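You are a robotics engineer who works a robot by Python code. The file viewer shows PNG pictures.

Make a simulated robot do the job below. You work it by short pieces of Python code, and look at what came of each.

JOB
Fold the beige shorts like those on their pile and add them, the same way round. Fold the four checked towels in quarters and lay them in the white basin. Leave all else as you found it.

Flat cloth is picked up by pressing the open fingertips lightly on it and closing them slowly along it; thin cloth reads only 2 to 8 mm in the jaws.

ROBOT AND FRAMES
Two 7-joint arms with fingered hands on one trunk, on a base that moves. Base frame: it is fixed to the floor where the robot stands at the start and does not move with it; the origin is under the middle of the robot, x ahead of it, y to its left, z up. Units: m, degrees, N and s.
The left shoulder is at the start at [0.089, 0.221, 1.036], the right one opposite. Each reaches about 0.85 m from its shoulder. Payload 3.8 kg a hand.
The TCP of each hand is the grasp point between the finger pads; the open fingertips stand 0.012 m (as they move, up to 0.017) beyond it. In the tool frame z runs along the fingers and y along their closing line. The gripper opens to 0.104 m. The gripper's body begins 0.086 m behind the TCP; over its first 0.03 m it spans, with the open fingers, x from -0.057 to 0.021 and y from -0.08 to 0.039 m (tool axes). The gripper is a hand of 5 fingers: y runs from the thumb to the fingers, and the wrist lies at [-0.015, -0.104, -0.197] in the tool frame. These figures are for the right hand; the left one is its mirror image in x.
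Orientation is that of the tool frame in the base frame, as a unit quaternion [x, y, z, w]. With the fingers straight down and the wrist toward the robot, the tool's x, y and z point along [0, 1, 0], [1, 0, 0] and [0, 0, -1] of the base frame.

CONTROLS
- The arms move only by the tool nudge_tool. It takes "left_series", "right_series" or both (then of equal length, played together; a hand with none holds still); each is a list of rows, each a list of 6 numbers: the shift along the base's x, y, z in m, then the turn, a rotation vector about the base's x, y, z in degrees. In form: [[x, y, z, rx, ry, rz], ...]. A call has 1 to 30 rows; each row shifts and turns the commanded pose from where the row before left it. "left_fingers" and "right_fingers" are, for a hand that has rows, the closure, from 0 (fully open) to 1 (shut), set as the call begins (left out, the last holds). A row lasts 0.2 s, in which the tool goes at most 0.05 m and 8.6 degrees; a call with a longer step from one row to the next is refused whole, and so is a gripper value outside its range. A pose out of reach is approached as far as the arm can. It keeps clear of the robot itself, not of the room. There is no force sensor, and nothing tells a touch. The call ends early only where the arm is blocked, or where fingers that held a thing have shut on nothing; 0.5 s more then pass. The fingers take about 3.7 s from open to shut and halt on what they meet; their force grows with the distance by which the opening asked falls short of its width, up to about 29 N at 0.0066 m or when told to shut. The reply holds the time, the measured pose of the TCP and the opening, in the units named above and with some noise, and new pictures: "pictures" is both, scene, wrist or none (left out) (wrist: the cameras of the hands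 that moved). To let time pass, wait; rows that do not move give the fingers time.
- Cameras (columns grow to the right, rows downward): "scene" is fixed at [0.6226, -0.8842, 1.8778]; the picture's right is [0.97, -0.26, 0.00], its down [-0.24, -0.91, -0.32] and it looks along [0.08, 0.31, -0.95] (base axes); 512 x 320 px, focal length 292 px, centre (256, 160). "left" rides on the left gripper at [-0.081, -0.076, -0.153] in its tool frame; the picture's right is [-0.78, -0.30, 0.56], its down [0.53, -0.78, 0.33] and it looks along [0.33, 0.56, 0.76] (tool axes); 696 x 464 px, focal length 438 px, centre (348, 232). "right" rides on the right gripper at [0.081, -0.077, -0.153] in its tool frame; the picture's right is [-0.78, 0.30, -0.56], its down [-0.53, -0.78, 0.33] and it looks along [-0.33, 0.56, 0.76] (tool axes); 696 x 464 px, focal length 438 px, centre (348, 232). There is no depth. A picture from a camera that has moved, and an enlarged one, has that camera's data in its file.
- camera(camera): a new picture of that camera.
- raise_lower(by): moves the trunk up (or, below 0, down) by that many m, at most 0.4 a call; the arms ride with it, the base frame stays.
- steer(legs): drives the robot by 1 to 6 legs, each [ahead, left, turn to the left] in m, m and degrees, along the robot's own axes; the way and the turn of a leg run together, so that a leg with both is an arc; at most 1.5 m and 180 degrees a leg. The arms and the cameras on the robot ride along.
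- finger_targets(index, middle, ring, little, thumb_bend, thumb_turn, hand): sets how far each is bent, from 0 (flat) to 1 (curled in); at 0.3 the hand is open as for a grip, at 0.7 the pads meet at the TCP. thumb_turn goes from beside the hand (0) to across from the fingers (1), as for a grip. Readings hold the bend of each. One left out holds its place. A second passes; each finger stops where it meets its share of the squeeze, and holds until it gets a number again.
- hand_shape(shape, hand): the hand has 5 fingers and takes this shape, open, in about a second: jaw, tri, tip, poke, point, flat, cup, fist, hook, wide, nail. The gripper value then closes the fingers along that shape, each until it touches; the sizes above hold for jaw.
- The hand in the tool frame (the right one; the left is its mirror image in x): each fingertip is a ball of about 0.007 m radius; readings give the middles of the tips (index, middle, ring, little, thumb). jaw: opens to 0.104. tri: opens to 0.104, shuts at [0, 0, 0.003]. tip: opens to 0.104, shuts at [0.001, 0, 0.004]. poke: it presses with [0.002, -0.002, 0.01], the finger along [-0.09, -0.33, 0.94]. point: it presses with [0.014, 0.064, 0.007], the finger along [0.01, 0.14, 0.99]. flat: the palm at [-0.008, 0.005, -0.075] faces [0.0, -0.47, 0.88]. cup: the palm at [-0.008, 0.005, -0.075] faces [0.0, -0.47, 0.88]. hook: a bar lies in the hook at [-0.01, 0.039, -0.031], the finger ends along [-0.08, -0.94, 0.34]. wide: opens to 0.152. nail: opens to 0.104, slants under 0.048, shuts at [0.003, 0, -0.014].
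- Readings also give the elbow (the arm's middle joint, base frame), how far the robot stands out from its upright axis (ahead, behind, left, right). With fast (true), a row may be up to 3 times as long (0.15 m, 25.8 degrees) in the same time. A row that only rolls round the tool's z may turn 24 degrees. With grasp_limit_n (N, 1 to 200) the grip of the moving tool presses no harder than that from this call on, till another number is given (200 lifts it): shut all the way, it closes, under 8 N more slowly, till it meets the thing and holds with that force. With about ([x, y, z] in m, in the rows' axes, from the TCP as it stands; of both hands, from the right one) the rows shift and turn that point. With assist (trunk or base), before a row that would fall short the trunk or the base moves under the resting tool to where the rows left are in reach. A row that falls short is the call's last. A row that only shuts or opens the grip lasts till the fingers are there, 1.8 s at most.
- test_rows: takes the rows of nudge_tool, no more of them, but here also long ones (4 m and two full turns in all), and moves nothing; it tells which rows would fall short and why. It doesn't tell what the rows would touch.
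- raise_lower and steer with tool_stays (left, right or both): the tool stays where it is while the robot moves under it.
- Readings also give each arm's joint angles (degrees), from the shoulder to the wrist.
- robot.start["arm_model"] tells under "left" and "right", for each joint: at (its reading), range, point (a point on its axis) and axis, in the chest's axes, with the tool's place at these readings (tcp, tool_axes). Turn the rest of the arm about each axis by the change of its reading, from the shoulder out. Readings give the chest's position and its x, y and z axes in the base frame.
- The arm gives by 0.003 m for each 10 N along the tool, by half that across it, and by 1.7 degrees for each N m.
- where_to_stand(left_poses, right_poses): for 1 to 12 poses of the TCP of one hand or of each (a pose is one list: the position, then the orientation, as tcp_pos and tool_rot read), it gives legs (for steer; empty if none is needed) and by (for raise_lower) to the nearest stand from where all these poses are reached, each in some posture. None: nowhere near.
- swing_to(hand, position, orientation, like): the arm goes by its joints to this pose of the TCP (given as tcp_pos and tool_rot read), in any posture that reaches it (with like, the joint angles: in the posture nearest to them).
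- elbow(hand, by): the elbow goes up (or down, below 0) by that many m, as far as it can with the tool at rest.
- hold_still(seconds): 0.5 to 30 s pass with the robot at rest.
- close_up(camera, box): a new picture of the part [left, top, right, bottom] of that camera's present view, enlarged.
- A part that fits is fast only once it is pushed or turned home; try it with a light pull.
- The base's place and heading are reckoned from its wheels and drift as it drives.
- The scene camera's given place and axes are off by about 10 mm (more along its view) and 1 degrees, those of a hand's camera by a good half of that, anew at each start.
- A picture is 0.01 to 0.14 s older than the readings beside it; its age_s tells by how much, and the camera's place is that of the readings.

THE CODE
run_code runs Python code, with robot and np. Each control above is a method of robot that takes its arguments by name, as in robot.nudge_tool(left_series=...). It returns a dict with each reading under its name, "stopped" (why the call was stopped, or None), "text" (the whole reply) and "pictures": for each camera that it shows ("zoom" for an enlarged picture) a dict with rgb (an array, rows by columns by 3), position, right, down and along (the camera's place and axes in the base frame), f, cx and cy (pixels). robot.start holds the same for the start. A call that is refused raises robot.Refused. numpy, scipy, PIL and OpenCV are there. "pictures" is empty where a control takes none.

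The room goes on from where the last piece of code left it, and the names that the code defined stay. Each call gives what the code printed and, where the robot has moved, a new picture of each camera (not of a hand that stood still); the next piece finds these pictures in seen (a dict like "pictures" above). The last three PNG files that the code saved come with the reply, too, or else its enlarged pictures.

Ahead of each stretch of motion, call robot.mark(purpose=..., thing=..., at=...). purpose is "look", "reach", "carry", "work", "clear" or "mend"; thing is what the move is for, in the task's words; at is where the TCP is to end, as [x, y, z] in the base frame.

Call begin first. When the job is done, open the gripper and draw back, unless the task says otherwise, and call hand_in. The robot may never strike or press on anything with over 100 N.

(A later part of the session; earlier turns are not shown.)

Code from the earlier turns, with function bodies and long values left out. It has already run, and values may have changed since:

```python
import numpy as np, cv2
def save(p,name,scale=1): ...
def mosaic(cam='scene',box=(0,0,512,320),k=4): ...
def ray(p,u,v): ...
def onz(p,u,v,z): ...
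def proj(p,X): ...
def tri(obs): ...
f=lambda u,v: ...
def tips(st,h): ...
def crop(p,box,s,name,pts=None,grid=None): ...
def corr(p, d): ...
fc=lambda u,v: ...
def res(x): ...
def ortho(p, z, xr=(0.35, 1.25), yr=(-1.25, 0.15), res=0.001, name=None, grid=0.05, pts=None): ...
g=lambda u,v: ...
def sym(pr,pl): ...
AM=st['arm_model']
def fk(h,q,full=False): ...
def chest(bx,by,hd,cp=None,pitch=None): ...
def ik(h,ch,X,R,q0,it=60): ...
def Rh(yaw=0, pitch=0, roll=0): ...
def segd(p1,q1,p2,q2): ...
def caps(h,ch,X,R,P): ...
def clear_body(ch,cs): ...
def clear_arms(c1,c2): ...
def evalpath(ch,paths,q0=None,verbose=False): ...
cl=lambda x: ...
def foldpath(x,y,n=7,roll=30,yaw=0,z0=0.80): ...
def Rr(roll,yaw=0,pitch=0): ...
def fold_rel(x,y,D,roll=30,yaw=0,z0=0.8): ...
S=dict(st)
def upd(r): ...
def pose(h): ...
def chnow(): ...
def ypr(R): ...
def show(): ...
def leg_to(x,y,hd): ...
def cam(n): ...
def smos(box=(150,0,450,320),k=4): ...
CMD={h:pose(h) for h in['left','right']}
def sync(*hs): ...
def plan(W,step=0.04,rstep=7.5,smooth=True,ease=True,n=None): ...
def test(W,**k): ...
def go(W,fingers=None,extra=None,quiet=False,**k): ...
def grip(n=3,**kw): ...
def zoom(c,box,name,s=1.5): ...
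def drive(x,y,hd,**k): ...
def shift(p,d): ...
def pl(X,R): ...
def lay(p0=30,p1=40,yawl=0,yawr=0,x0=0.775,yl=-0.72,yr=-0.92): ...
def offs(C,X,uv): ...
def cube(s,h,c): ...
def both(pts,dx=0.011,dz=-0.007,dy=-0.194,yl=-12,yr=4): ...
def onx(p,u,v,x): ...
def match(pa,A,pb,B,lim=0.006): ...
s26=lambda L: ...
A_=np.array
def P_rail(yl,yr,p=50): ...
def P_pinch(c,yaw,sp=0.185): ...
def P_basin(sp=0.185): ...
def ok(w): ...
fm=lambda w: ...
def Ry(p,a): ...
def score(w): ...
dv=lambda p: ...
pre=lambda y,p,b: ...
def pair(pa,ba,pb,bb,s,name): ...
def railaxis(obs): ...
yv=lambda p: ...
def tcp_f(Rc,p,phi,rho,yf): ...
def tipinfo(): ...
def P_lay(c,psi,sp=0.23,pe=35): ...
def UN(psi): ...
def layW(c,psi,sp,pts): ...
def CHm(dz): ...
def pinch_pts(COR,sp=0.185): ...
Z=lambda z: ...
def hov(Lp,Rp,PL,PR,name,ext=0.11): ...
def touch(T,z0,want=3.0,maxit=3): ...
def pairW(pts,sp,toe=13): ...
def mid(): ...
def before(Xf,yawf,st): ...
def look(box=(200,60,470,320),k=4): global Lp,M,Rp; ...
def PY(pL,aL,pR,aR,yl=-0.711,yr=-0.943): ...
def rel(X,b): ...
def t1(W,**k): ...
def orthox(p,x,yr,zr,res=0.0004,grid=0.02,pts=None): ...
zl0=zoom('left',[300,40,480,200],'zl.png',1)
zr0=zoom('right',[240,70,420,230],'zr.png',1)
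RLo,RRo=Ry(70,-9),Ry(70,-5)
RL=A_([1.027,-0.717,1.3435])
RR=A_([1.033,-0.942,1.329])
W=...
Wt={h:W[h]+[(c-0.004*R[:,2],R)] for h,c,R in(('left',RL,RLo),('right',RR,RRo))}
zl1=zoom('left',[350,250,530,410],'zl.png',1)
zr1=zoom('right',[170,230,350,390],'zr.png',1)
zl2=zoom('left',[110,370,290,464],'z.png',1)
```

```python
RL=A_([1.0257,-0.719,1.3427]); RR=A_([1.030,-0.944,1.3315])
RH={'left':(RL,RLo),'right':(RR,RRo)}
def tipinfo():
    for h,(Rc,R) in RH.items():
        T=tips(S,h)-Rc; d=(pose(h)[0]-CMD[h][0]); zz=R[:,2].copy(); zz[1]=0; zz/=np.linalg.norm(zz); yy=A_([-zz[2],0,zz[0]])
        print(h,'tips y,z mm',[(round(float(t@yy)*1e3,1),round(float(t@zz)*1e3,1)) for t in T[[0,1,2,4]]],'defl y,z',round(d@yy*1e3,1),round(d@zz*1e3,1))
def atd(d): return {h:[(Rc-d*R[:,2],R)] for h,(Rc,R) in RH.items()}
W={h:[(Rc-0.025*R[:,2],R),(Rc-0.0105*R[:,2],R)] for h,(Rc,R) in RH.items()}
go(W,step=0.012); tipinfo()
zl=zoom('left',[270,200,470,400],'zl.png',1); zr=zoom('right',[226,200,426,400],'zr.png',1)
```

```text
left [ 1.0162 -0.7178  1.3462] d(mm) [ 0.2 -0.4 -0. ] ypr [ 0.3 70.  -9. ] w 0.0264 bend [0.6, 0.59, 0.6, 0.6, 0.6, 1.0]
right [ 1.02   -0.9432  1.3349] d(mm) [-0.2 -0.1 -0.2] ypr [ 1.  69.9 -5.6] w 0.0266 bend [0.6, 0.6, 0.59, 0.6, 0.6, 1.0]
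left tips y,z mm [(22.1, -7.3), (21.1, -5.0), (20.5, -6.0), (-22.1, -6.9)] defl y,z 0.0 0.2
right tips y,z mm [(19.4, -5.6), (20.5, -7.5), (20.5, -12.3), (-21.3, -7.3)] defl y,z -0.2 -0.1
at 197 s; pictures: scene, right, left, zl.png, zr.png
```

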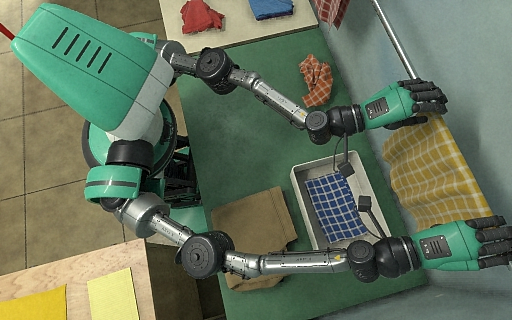

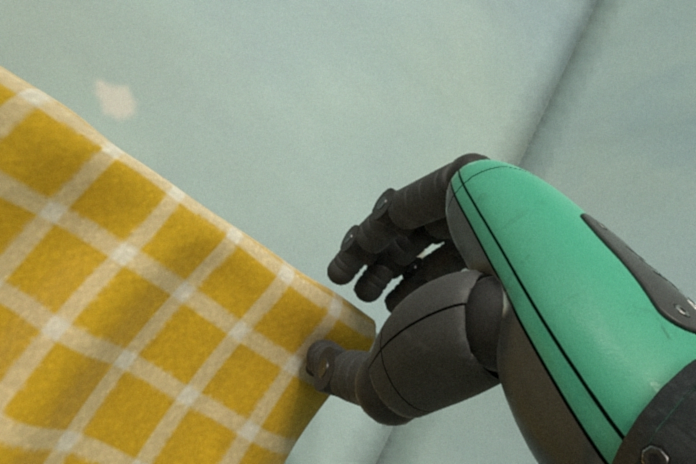

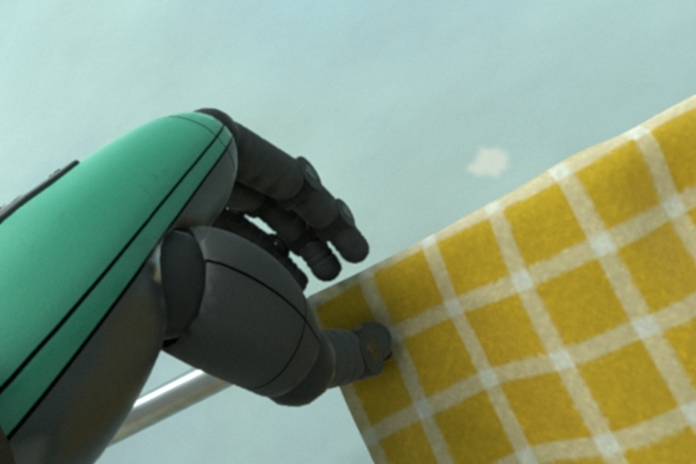

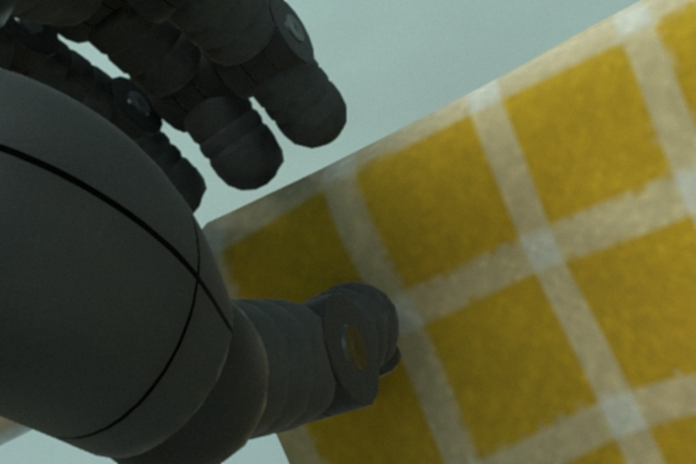

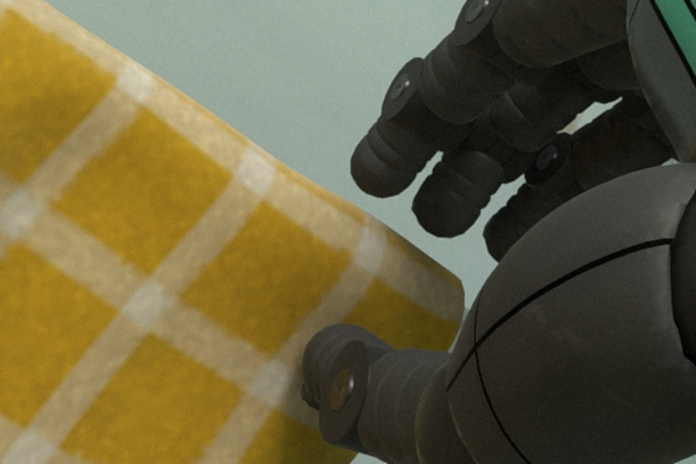

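```python
for n,a,b,c in[('top2',(422,172),(290,128),(340,172)),('top3',(523,96),(443,54),(484,98)),('2nd3',(574,207),(504,224),(541,248))]:
    X,e=tri([(zl1,*b),(zl,*c)]); X2,e2=tri([(zl0,*a),(zl1,*b),(zl,*c)]); print('L',n,X.round(4),e,X2.round(4),e2)
for n,b,c in[('top10',(464,268),(370,245)),('top9',(338,190),(255,170)),('top8',(207,100),(135,82)),('2nd9',(220,336),(148,303)),('2nd8',(82,243),(18,212))]:
    X,e=tri([(zr1,*b),(zr,*c)]); print('R',n,X.round(4),e)
print(proj(zl,tips(S,'left')).round(0),proj(zr,tips(S,'right')).round(0))
print(tips(S,'left').round(4),tips(S,'right').round(4))
```

```text
L top2 [ 1.0138 -0.7268  1.3513] [0.0006 0.0006] [ 1.0167 -0.7262  1.3514] [0.0003 0.0007 0.0005]
L top3 [ 1.0185 -0.7543  1.3516] [0.0003 0.0003] [ 1.0214 -0.754   1.3518] [0.0002 0.0004 0.0003]
L 2nd3 [ 1.0148 -0.7507  1.3244] [0.0005 0.0005] [ 1.0232 -0.75    1.324 ] [0.0004 0.0006 0.0007]
R top10 [ 1.0375 -0.9476  1.3388] [0.0002 0.0002]
R top9 [ 1.04   -0.9185  1.3386] [0.0004 0.0004]
R top8 [ 1.0369 -0.8886  1.3393] [0.0005 0.0005]
R 2nd9 [ 1.0401 -0.9148  1.3066] [0.0005 0.0005]
R 2nd8 [ 1.0322 -0.884   1.3093] [0.0007 0.0007]
[[315. 107.]
 [250. 154.]
 [178. 193.]
 [ 74. 208.]
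 [363. 336.]] [[378. 169.]
 [445. 206.]
 [512. 240.]
 [614. 257.]
 [337. 372.]]
[[ 1.0264 -0.7244  1.3659]
 [ 1.0282 -0.708   1.3643]
 [ 1.0271 -0.6916  1.364 ]
 [ 1.0182 -0.6741  1.3692]
 [ 1.0117 -0.7183  1.3243]] [[ 1.0314 -0.9371  1.3517]
 [ 1.03   -0.9539  1.3534]
 [ 1.0255 -0.9693  1.355 ]
 [ 1.0134 -0.9852  1.3621]
 [ 1.0159 -0.9433  1.3139]]
at 197 s; pictures: none, as the robot has not moved
```

```python
RR=A_([1.0325,-0.944,1.331]); RH['right']=(RR,RRo)
go({'right':atd(0.0105)['right']},quiet=True)
robot.mark(purpose='work',thing='yellow checked towel: pinch it at its middle',at=[1.0,-0.716,1.352])
grip(n=2,left=1,right=1,grasp_limit_n=8); tipinfo()
zl=zoom('left',[270,200,470,400],'zl.png',1); zr=zoom('right',[226,200,426,400],'zr.png',1)
```

```text
left [ 1.0094 -0.7186  1.3501] d(mm) [-6.6 -1.2  3.9] w 0.0029 bend [0.7, 0.69, 0.7, 0.71, 0.68, 1.0] t 200.9
right [ 1.017  -0.9456  1.338 ] d(mm) [-5.7 -2.5  3.4] w 0.0024 bend [0.7, 0.7, 0.71, 0.71, 0.68, 1.0] t 200.9
left tips y,z mm [(7.1, -14.8), (10.5, -12.2), (8.4, -13.2), (-8.8, -14.3)] defl y,z 1.4 -7.5
right tips y,z mm [(7.8, -12.8), (8.1, -14.0), (2.3, -19.0), (-7.3, -14.9)] defl y,z 1.3 -6.5
at 203 s; pictures: scene, right, left, zl.png, zr.png
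```

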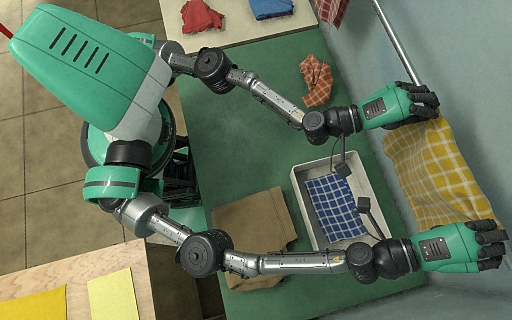

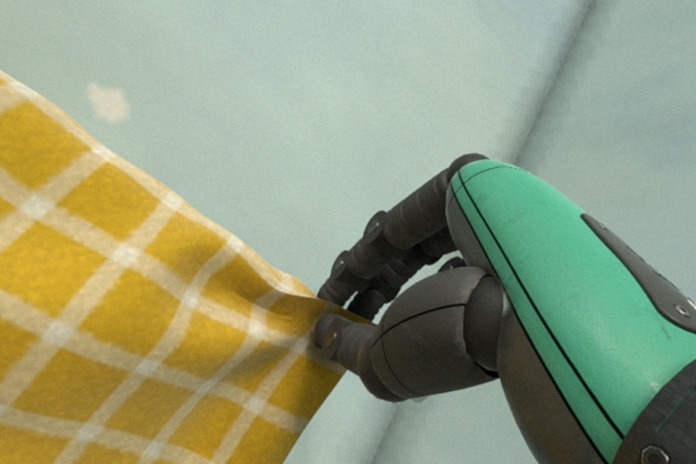

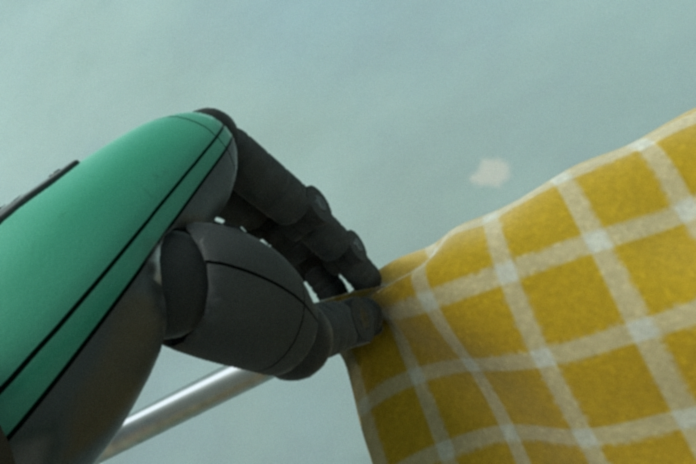

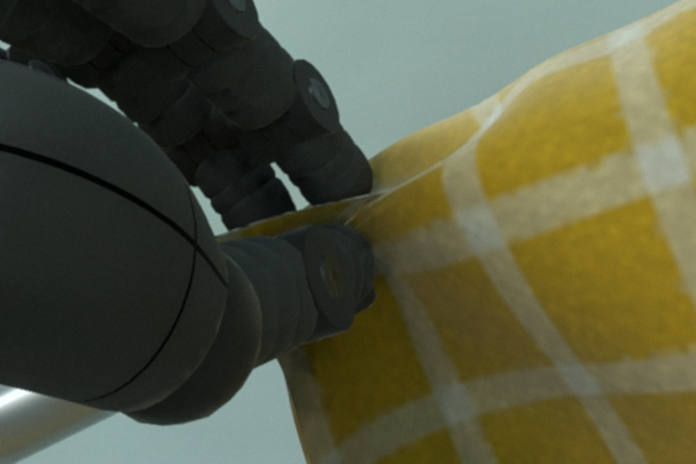

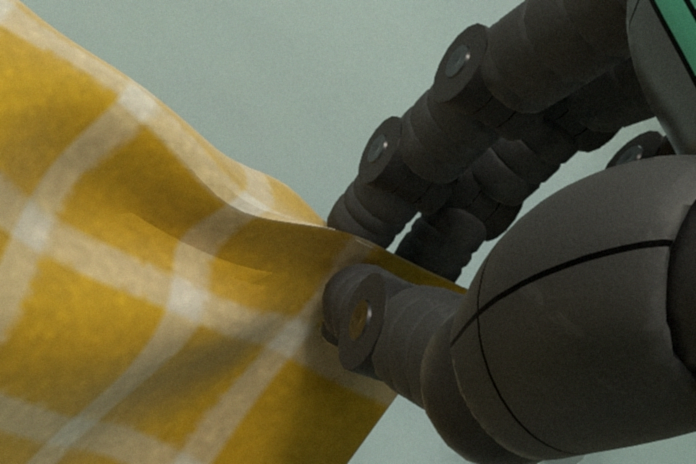

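```python
go(atd(0.026),fingers={'left':1,'right':1},extra={'grasp_limit_n':200},n=5,ease=False); tipinfo()
robot.mark(purpose='carry',thing='yellow checked towel off the rail',at=[0.8,-0.83,1.41])
W={'left':[(A_([0.965,-0.716,1.385]),Ry(66,-6))],'right':[(A_([0.969,-0.943,1.376]),Ry(66,-3))]}
print(t1(W)[:200]); go(W,step=0.02)
W2={'left':[(A_([0.88,-0.705,1.405]),Ry(58,-2)),(A_([0.785,-0.685,1.40]),Ry(48,0))],'right':[(A_([0.884,-0.932,1.397]),Ry(58,0)),(A_([0.789,-0.912,1.393]),Ry(48,0))]}
test(W2)
```

```text
left [ 1.0029 -0.7147  1.3509] d(mm) [ 1.3  0.2 -0.6] ypr [ 0.6 70.1 -9.4] w 0.0 bend [0.69, 0.7, 0.71, 0.72, 0.7, 1.0]
right [ 1.0093 -0.9432  1.3393] d(mm) [ 1.1 -1.5 -0.6] ypr [ 1.2 69.9 -6. ] w 0.0 bend [0.69, 0.71, 0.72, 0.72, 0.7, 1.0]
left tips y,z mm [(5.6, -20.3), (7.8, -18.6), (4.1, -19.9), (-9.0, -21.3)] defl y,z -0.1 1.5
right tips y,z mm [(5.2, -19.1), (3.5, -22.3), (-1.3, -27.0), (-4.5, -24.4)] defl y,z -0.1 1.3
every row is in reach
left fingertips at the last pose, as now bent (base frame): [[0.972, -0.725, 1.388], [0.973, -0.706, 1.389], [0.969, -0.69, 1.386], [0.959, -0.673, 1.389], [0.965, -0.718, 1.376]
left [ 0.9658 -0.7165  1.3841] d(mm) [ 0.8 -0.5 -0.9] ypr [ 0.  65.9 -6. ] w 0.0 bend [0.68, 0.69, 0.73, 0.72, 0.71, 1.0]
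right [ 0.9702 -0.9445  1.3752] d(mm) [ 1.2 -1.5 -0.8] ypr [ 0.1 66.2 -3.2] w 0.0 bend [0.69, 0.71, 0.72, 0.72, 0.7, 1.0]
rows 6 | every row is in reach
{'err': 0.023, 'body': 0.035, 'arms': 0.027, 'elb': 32.477, 'zmin': 1.244, 'lim': 1.0}
at 208 s; pictures: scene, right, left
```

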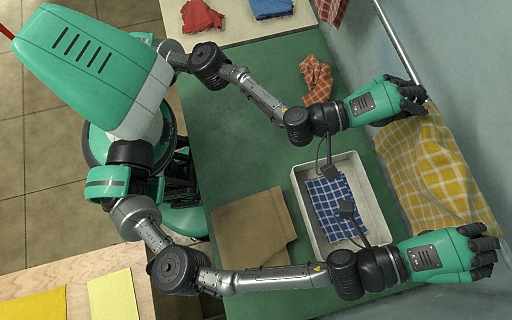

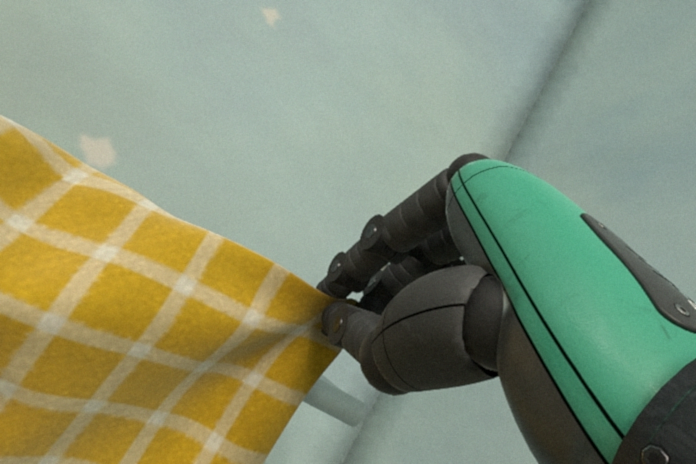

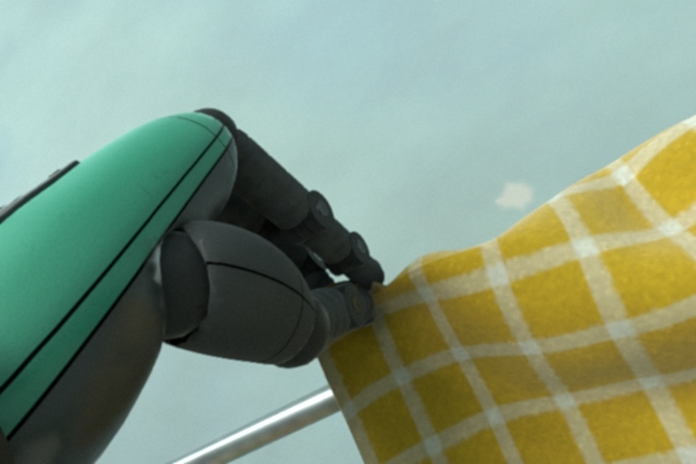

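```python
go(W2,step=0.03)
M=smos((250,60,512,320),4); save(M,'m.png')
```

```text
left [ 0.7852 -0.6859  1.4001] d(mm) [ 0.2 -0.9  0.1] ypr [ 0.4 48.2 -0.3] w 0.0 bend [0.66, 0.68, 0.73, 0.72, 0.71, 1.0]
right [ 0.7896 -0.9127  1.3922] d(mm) [ 0.6 -0.7 -0.8] ypr [ 0.1 48.2 -0. ] w 0.0 bend [0.68, 0.71, 0.72, 0.72, 0.72, 1.0]
at 217 s; pictures: scene, right, left, m.png
```

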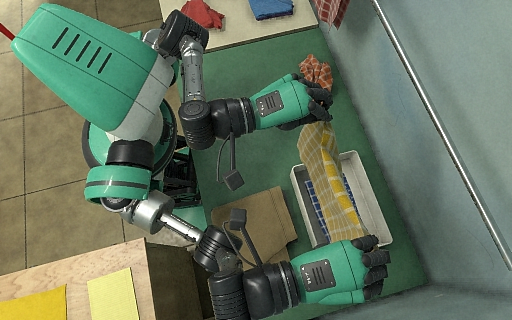

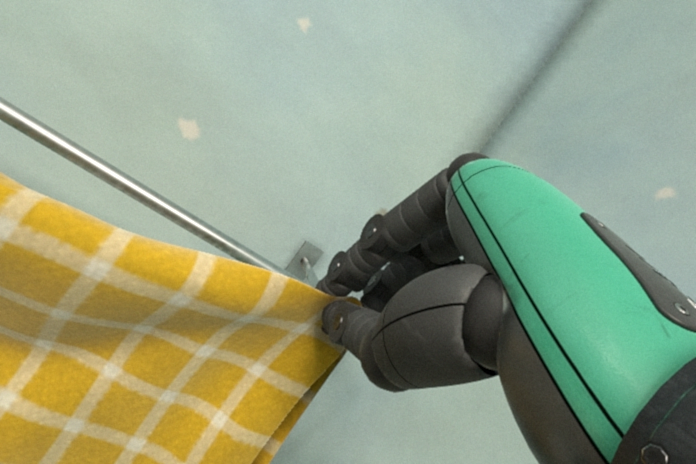

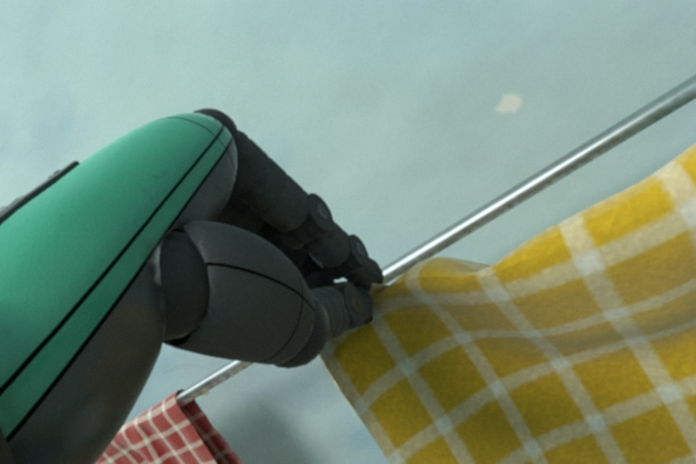

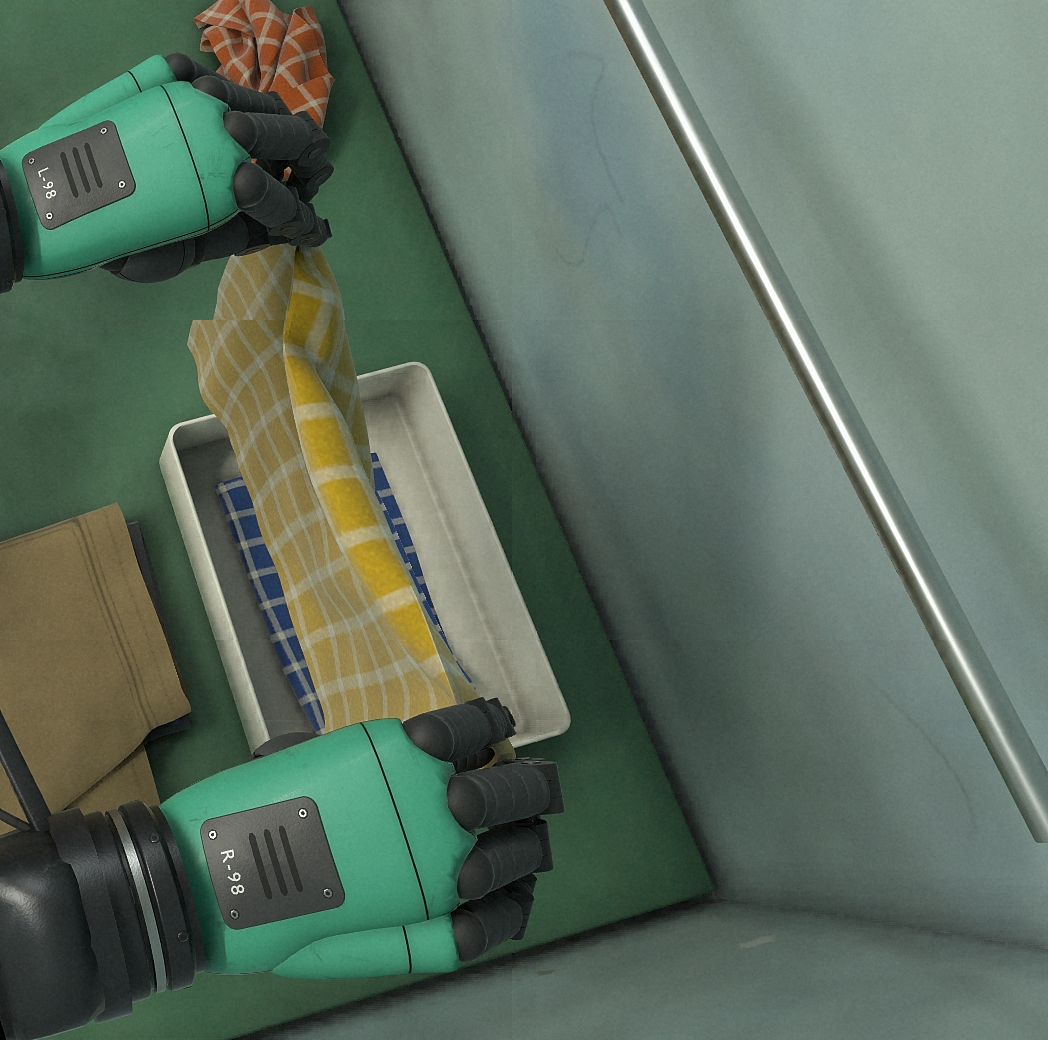

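```python
robot.mark(purpose='carry',thing='yellow checked towel to the free part of the table',at=[0.885,-0.355,1.16])
drive(0.135,-0.355,5)
spY=0.233
PTS=[(0.12,1.16,38),(0.15,1.04,38),(0.125,1.005,38),(0.075,0.985,37),(0,0.915,36),(-0.075,0.85,34)]
CY=(0.77,-0.39)
W=layW(CY,17,spY,PTS+[(-0.098,0.83,31),(-0.113,0.811,28)])
test(W)
M=smos((200,40,450,290),4); save(M,'m.png')
```

```text
t 219.2 base [0.1369, -0.3535, 4.4] chest [0.1608, -0.3546, 1.1152] trunk [-0.19, 0.267]
  left [ 0.676  -0.4443  1.3989] ypr [21.  48.1 -0.2] w 0.0 q [150.6, -15.7, -84.2, 51.4, 48.0, -96.0, 70.0] elb [0.364, -0.225, 1.3191]
  right [ 0.7609 -0.6555  1.3922] ypr [21.1 48.   0. ] w 0.0 q [99.9, 25.5, 6.8, 79.1, -139.0, 90.7, 167.5] elb [0.488, -0.6799, 1.134]
rows 22 | every row is in reach
{'err': 0.007, 'body': 0.018, 'arms': 0.023, 'elb': 56.219, 'zmin': 0.816, 'lim': 1.0}
at 222 s; pictures: scene, right, left, m.png
```

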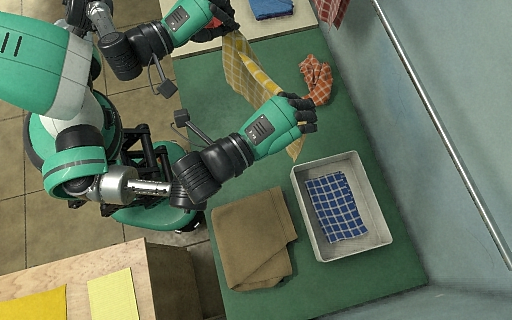

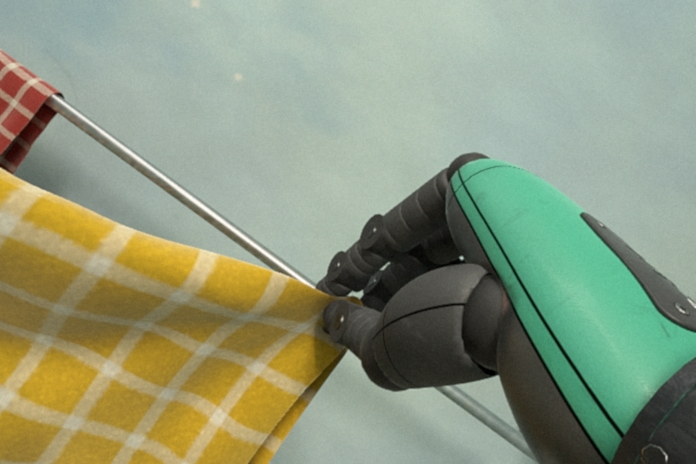

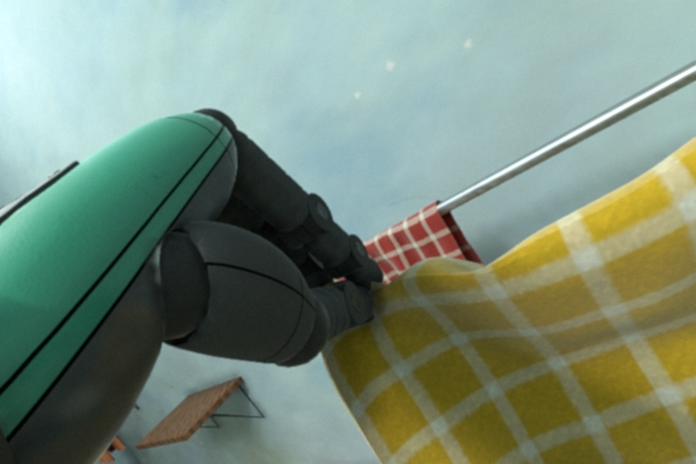

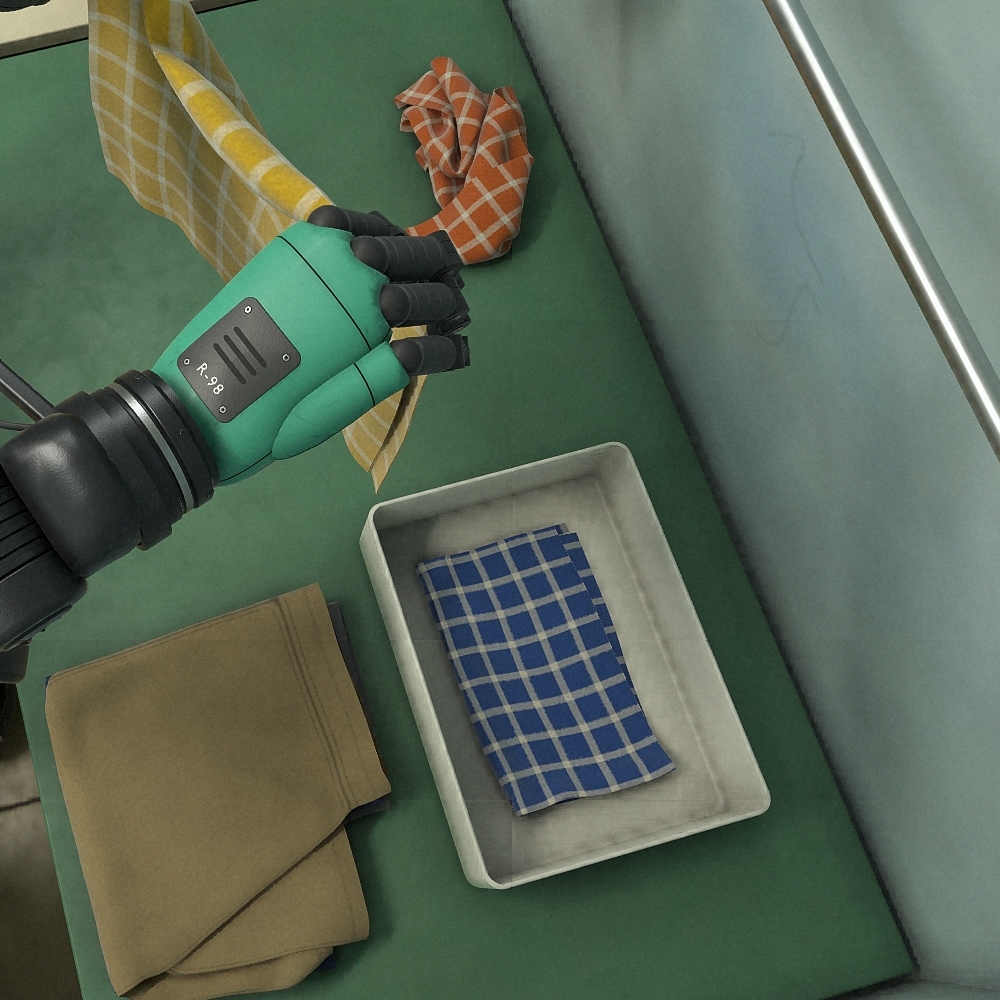

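```python
W=layW(CY,17,spY,PTS[:1]); go(W,step=0.04); show()
rows,poses=plan(layW(CY,17,spY,PTS[1:]+[(-0.098,0.83,31),(-0.113,0.811,28)]))
w=evalpath(chnow(),{'right':poses['right'][::2]},{h:S[h+'_joint angles'] for h in CMD},verbose=True)
```

```text
left [ 0.8514 -0.2446  1.1662] d(mm) [ 0.7 -1.1 -0.8] ypr [17.4 38.3 -0.3] w 0.0 bend [0.66, 0.68, 0.73, 0.72, 0.71, 1.0]
right [ 0.9191 -0.4668  1.1594] d(mm) [ 0.3 -0.5 -0.6] ypr [17.4 38.3 -0.3] w 0.0 bend [0.68, 0.71, 0.72, 0.72, 0.72, 1.0]
t 224.7 base [0.1371, -0.3536, 4.4] chest [0.1608, -0.3549, 1.1154] trunk [-0.19, 0.267]
  left [ 0.8514 -0.2446  1.1662] ypr [17.4 38.3 -0.3] w 0.0 q [123.9, 19.5, -97.2, 78.8, 38.3, -73.7, 80.3] elb [0.44, -0.0409, 1.2181]
  right [ 0.9191 -0.4668  1.1594] ypr [17.4 38.3 -0.3] w 0.0 q [76.9, 3.6, -3.0, 74.0, -163.0, 65.3, 172.8] elb [0.496, -0.567, 1.018]
0 right [ 0.931 -0.463  1.139] [  76.    3.   -2.   71. -163.   62.  171.] 0.0053 elbow [ 0.49 -0.56  1.01] body 0.209
1 right [ 0.947 -0.458  1.062] [  68.    2.   -3.   70. -163.   53.  170.] 0.001 elbow [ 0.48 -0.56  0.98] body 0.201
2 right [ 0.914 -0.468  1.   ] [  55.    0.    1.   82. -163.   53.  166.] 0.0051 elbow [ 0.44 -0.56  0.92] body 0.176
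3 right [ 0.848 -0.488  0.962] [  41.   -3.    6.  100. -163.   59.  161.] 0.0052 elbow [ 0.39 -0.55  0.87] body 0.134
4 right [ 0.794 -0.505  0.905] [  27.   -7.   10.  110. -161.   59.  154.] 0.0001 elbow [ 0.33 -0.53  0.84] body 0.081
5 right [ 0.736 -0.522  0.853] [  14.   -8.   12.  119. -156.   57.  149.] 0.0001 elbow [ 0.26 -0.53  0.82] body 0.036
6 right [ 0.696 -0.534  0.811] [   7.   -8.   13.  122. -156.   59.  148.] 0.0001 elbow [ 0.22 -0.54  0.82] body 0.019
at 225 s; pictures: scene, right, left
```

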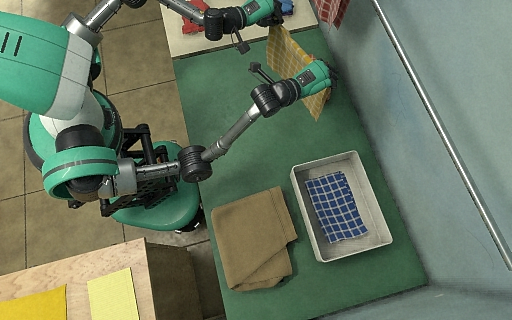

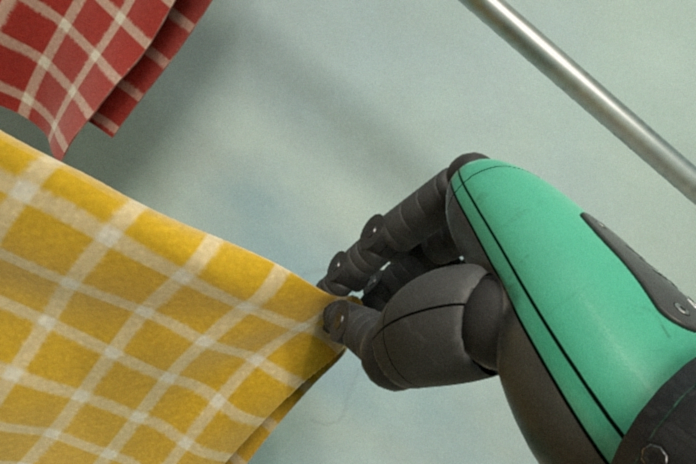

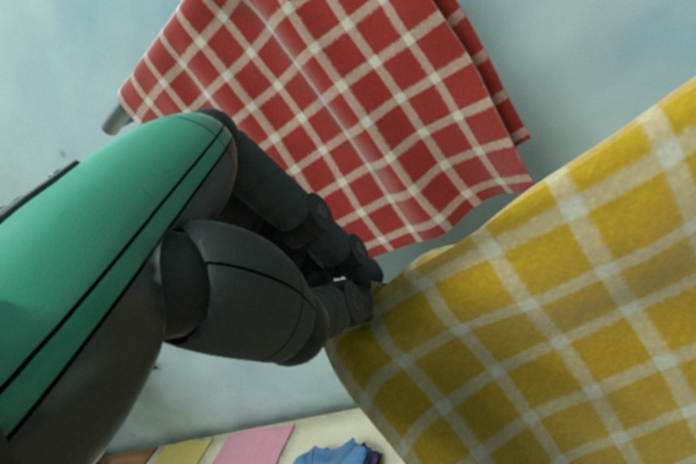

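```python
LD0=cam('left');RD0=cam('right'); zLD=zoom('left',[330,0,600,210],'zl.png',1); zRD=zoom('right',[0,0,240,170],'zr.png',1)
robot.mark(purpose='carry',thing='yellow checked towel: elbow clear of the pile',at=[0.919,-0.467,1.16])
upd(robot.elbow(hand='right',by=0.17)); show()
Wl=layW(CY,17,spY,PTS[1:]+[(-0.098,0.83,31),(-0.113,0.811,28)])
test(Wl)
```

```text
t 226.7 base [0.1371, -0.3536, 4.4] chest [0.161, -0.3545, 1.1154] trunk [-0.19, 0.267]
  left [ 0.8515 -0.2443  1.1665] ypr [17.4 38.3 -0.1] w 0.0 q [124.0, 19.5, -97.2, 78.8, 38.3, -73.8, 80.3] elb [0.44, -0.0409, 1.2181]
  right [ 0.9197 -0.4667  1.1589] ypr [17.4 38.2 -0.4] w 0.0 q [76.9, 3.6, -3.0, 73.8, -163.0, 65.2, 172.7] elb [0.496, -0.567, 1.018]
rows 13 | every row is in reach
{'err': 0.006, 'body': 0.019, 'arms': 0.027, 'elb': 69.48, 'zmin': 0.817, 'lim': 1.0}
at 227 s; pictures: scene, zl.png, zr.png
```

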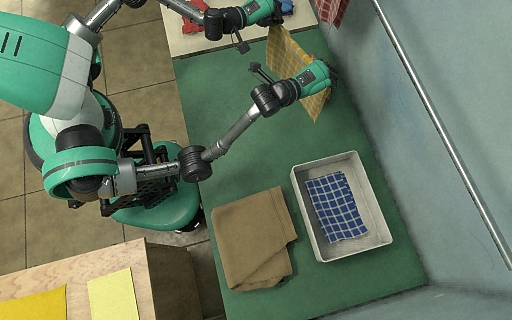

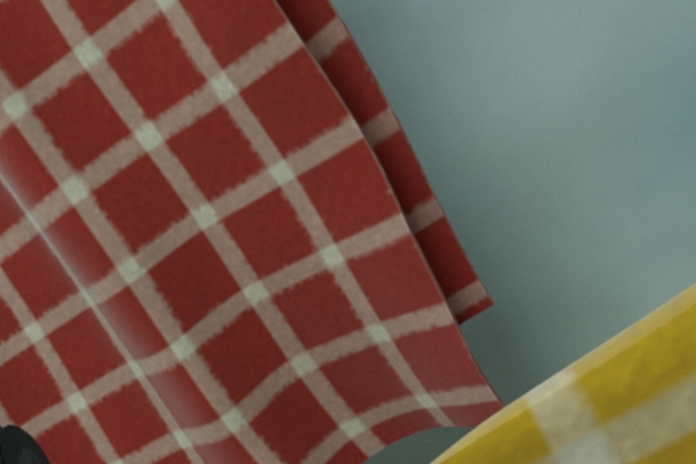

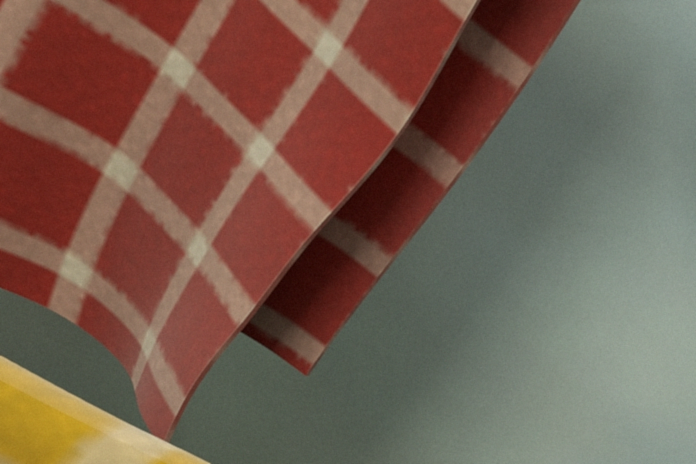

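```python
robot.mark(purpose='work',thing='yellow checked towel: lay it down folded in half',at=[0.662,-0.423,0.811])
go(layW(CY,17,spY,PTS[1:5]),step=0.03); show()
look((200,40,400,220),5)
```

```text
left [ 0.7367 -0.2796  0.9217] d(mm) [ 0.8 -1.  -0.3] ypr [17.1 36.4 -0.2] w 0.0 bend [0.66, 0.68, 0.73, 0.72, 0.71, 1.0]
right [ 0.8046 -0.5011  0.9152] d(mm) [0.5 0.3 0.2] ypr [17.  36.4  0.1] w 0.0 bend [0.68, 0.71, 0.72, 0.72, 0.72, 1.0]
t 229.7 base [0.1371, -0.3536, 4.4] chest [0.161, -0.3544, 1.1153] trunk [-0.19, 0.267]
  left [ 0.7367 -0.2796  0.9217] ypr [17.1 36.4 -0.2] w 0.0 q [106.6, 22.4, -110.7, 107.5, 17.7, -90.7, 110.5] elb [0.4559, -0.0241, 1.127]
  right [ 0.8046 -0.5011  0.9152] ypr [17.  36.4  0.1] w 0.0 q [28.4, 7.5, 0.9, 108.6, -158.6, 53.8, 169.3] elb [0.3359, -0.601, 0.8421]
at 230 s; pictures: scene, right, left, m.png
```

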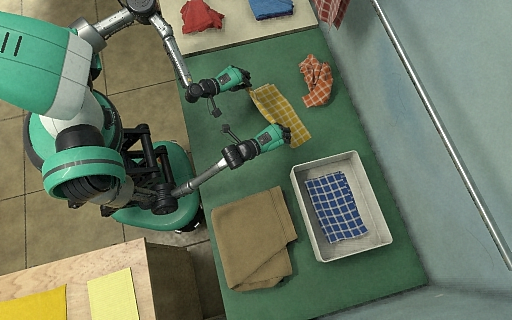

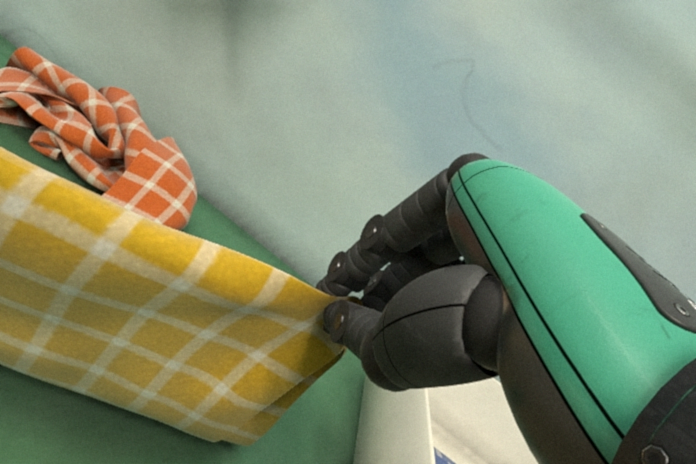

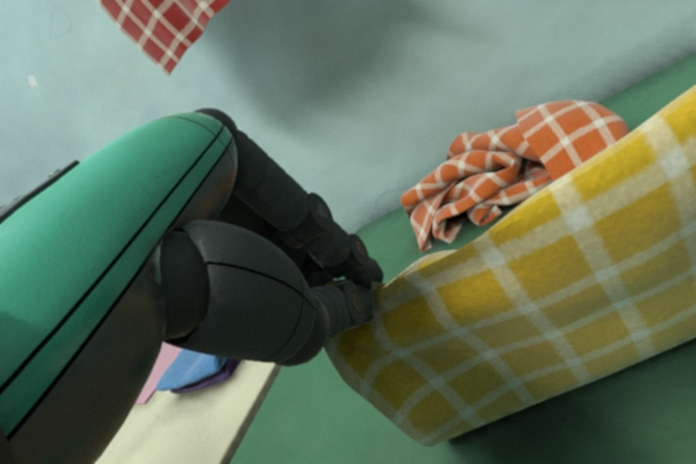

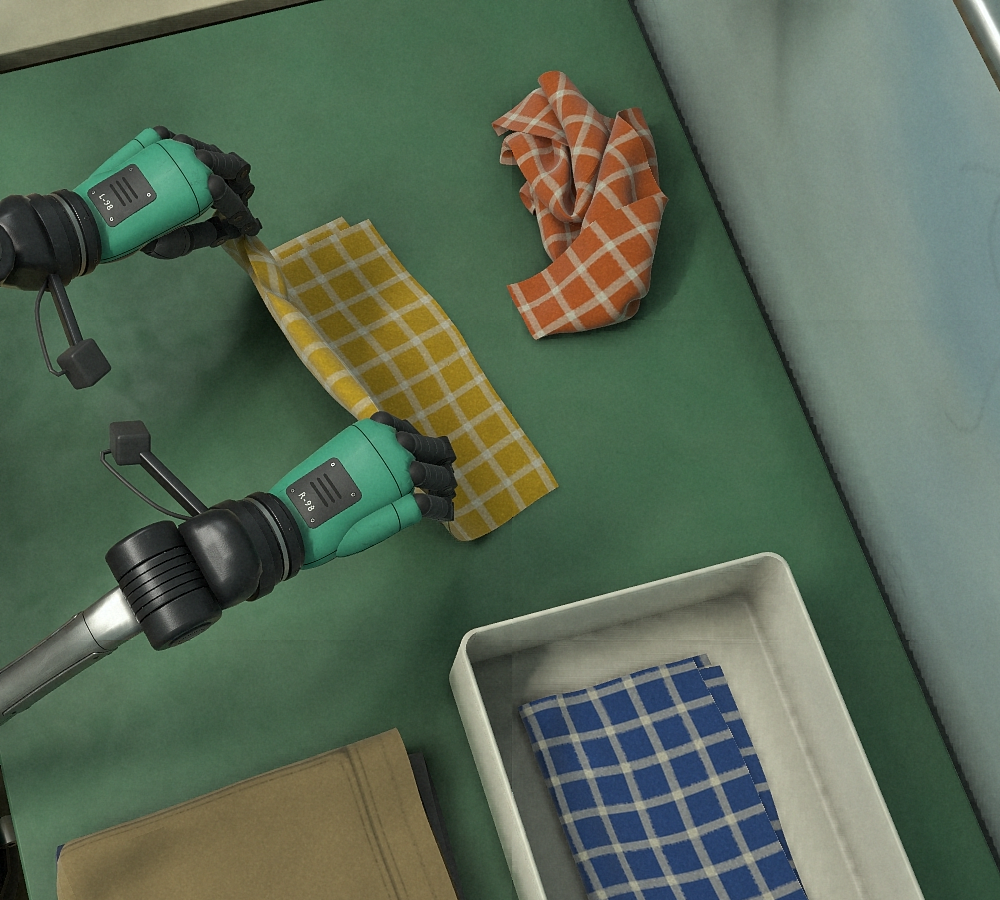

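```python
print(AM['right']['range'])
Wl=layW(CY,17,spY,PTS[5:]+[(-0.098,0.83,31),(-0.113,0.811,28)])
rows,poses=plan(Wl,step=0.03)
w=evalpath(chnow(),{'right':poses['right']},{h:S[h+'_joint angles'] for h in CMD},verbose=True)
print(robot.test_rows(right_series=rows['right'].tolist())['text'])
```

```text
[[-66.0, 170.0], [-23.0, 147.0], [-147.0, 147.0], [2.0, 144.0], [-164.0, 164.0], [-115.0, 115.0], [-172.0, 172.0]]
0 right [ 0.795 -0.504  0.907] [  28.   -7.   10.  110. -161.   59.  154.] 0.0001 elbow [ 0.33 -0.53  0.84] body 0.082
1 right [ 0.776 -0.51   0.89 ] [  23.   -7.   11.  113. -160.   58.  153.] 0.0001 elbow [ 0.31 -0.53  0.83] body 0.067
2 right [ 0.758 -0.516  0.873] [  19.   -8.   12.  116. -158.   58.  151.] 0.0001 elbow [ 0.28 -0.53  0.83] body 0.052
3 right [ 0.739 -0.521  0.856] [  15.   -8.   12.  118. -156.   57.  149.] 0.0001 elbow [ 0.26 -0.53  0.82] body 0.039
4 right [ 0.72  -0.527  0.84 ] [  11.   -8.   13.  121. -155.   57.  148.] 0.0001 elbow [ 0.24 -0.53  0.82] body 0.028
5 right [ 0.703 -0.532  0.821] [   8.   -8.   13.  122. -155.   58.  148.] 0.0001 elbow [ 0.23 -0.54  0.82] body 0.021
6 right [ 0.696 -0.534  0.811] [   7.   -8.   14.  122. -156.   59.  148.] 0.0001 elbow [ 0.22 -0.54  0.82] body 0.019
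every row is in reach
right fingertips at the last pose, as now bent (base frame): [[0.702, -0.525, 0.809], [0.705, -0.545, 0.808], [0.704, -0.561, 0.809], [0.705, -0.576, 0.822], [0.695, -0.535, 0.808]]
at 230 s; pictures: scene
```

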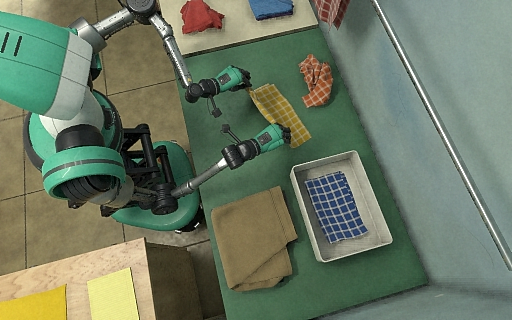

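```python
go(layW(CY,17,spY,PTS[5:]),step=0.03); show()
look((120,40,380,270),4)
```

```text
left [ 0.6642 -0.301   0.857 ] d(mm) [-0.  -0.5  0. ] ypr [17.3 34.4 -0.2] w 0.0 bend [0.66, 0.68, 0.73, 0.72, 0.71, 1.0]
right [ 0.7326 -0.5228  0.8496] d(mm) [ 0.3  0.5 -0.4] ypr [17.3 34.2 -0.1] w 0.0 bend [0.68, 0.71, 0.72, 0.72, 0.72, 1.0]
t 231.4 base [0.1371, -0.3536, 4.4] chest [0.1609, -0.3544, 1.115] trunk [-0.19, 0.267]
  left [ 0.6642 -0.301   0.857 ] ypr [17.3 34.4 -0.2] w 0.0 q [99.7, 18.6, -114.7, 114.4, 13.8, -101.1, 118.4] elb [0.4621, -0.042, 1.091]
  right [ 0.7326 -0.5228  0.8496] ypr [17.3 34.2 -0.1] w 0.0 q [10.4, 9.6, 4.0, 119.2, -154.7, 49.1, 166.8] elb [0.2488, -0.62, 0.8202]
at 231 s; pictures: scene, right, left, m.png
```

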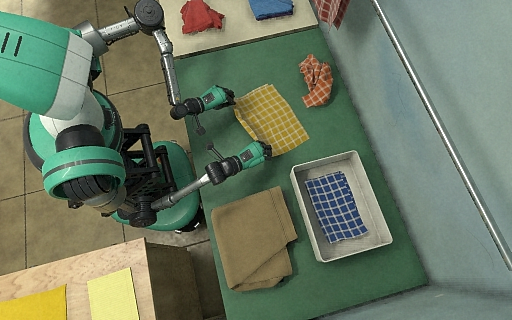

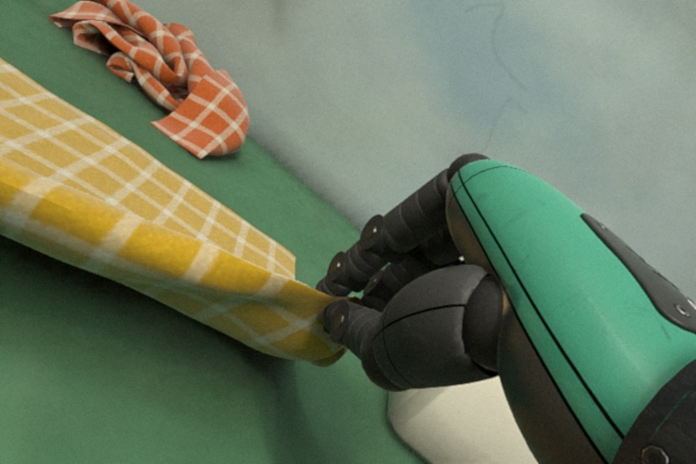

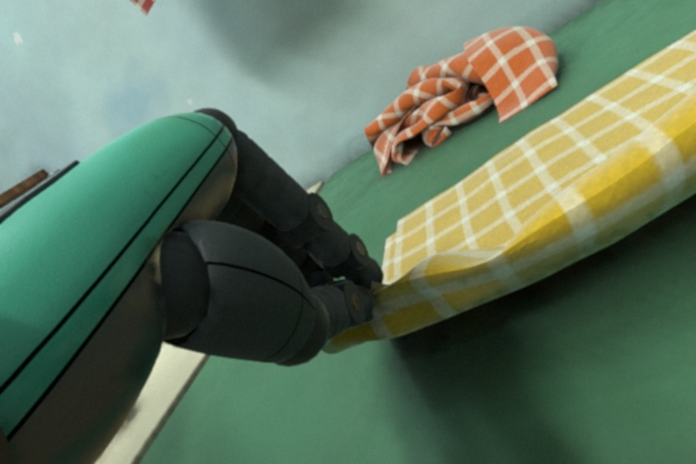

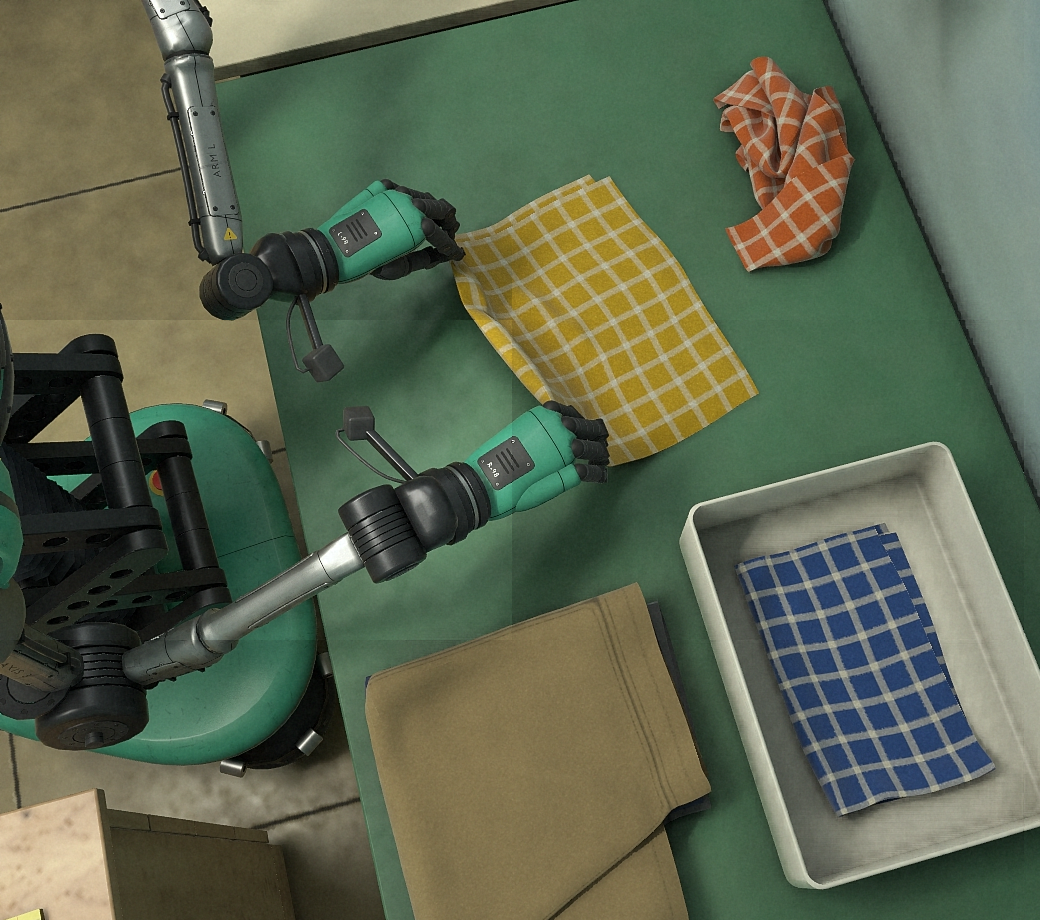

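```python
go(layW(CY,17,spY,[(-0.098,0.83,31),(-0.113,0.811,28)]),step=0.02); print(S['right_elbow'])
robot.mark(purpose='clear',thing='yellow checked towel',at=[0.665,-0.42,0.93])
grip(n=2,left=0.65,right=0.65)
go(layW(CY,17,spY,[(-0.128,0.826,22),(-0.128,0.86,15),(-0.10,0.93,8)]),step=0.025); show()
look((170,40,370,220),5)
```

```text
left [ 0.6282 -0.3128  0.8186] d(mm) [ 0.3 -1.2  0.6] ypr [16.9 28.3  0.2] w 0.0 bend [0.66, 0.68, 0.73, 0.72, 0.71, 1.0]
right [ 0.6963 -0.5351  0.8108] d(mm) [ 0.3 -0.7 -0.2] ypr [17.2 27.9 -0.2] w 0.0 bend [0.68, 0.71, 0.72, 0.72, 0.73, 1.0]
[0.2168, -0.631, 0.82]
left [ 0.6283 -0.3126  0.8188] d(mm) [ 0.4 -1.   0.8] w 0.0377 bend [0.56, 0.56, 0.56, 0.56, 0.55, 1.0] t 234.1
right [ 0.6964 -0.535   0.811 ] d(mm) [ 0.4 -0.6  0. ] w 0.036 bend [0.56, 0.56, 0.56, 0.56, 0.55, 1.0] t 234.1
left [ 0.64   -0.3089  0.9374] d(mm) [-0.3 -1.1  0.4] ypr [17.3  8.  -0.1] w 0.0377 bend [0.56, 0.56, 0.56, 0.56, 0.55, 1.0]
right [ 0.7085 -0.5308  0.9295] d(mm) [ 0.1 -0.2 -0.5] ypr [17.   7.8  0.1] w 0.0358 bend [0.56, 0.56, 0.56, 0.56, 0.55, 1.0]
t 235.9 base [0.1371, -0.3536, 4.4] chest [0.1607, -0.3544, 1.1157] trunk [-0.19, 0.267]
  left [ 0.64   -0.3089  0.9374] ypr [17.3  8.  -0.1] w 0.0377 q [103.9, 25.8, -91.3, 114.8, 48.4, -97.4, 99.2] elb [0.4492, -0.0099, 1.1241]
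  right [ 0.7085 -0.5308  0.9295] ypr [17.   7.8  0.1] w 0.0358 q [36.8, 6.9, 3.5, 118.0, -163.3, 100.0, 172.8] elb [0.3732, -0.5971, 0.862]
at 236 s; pictures: scene, right, left, m.png
```

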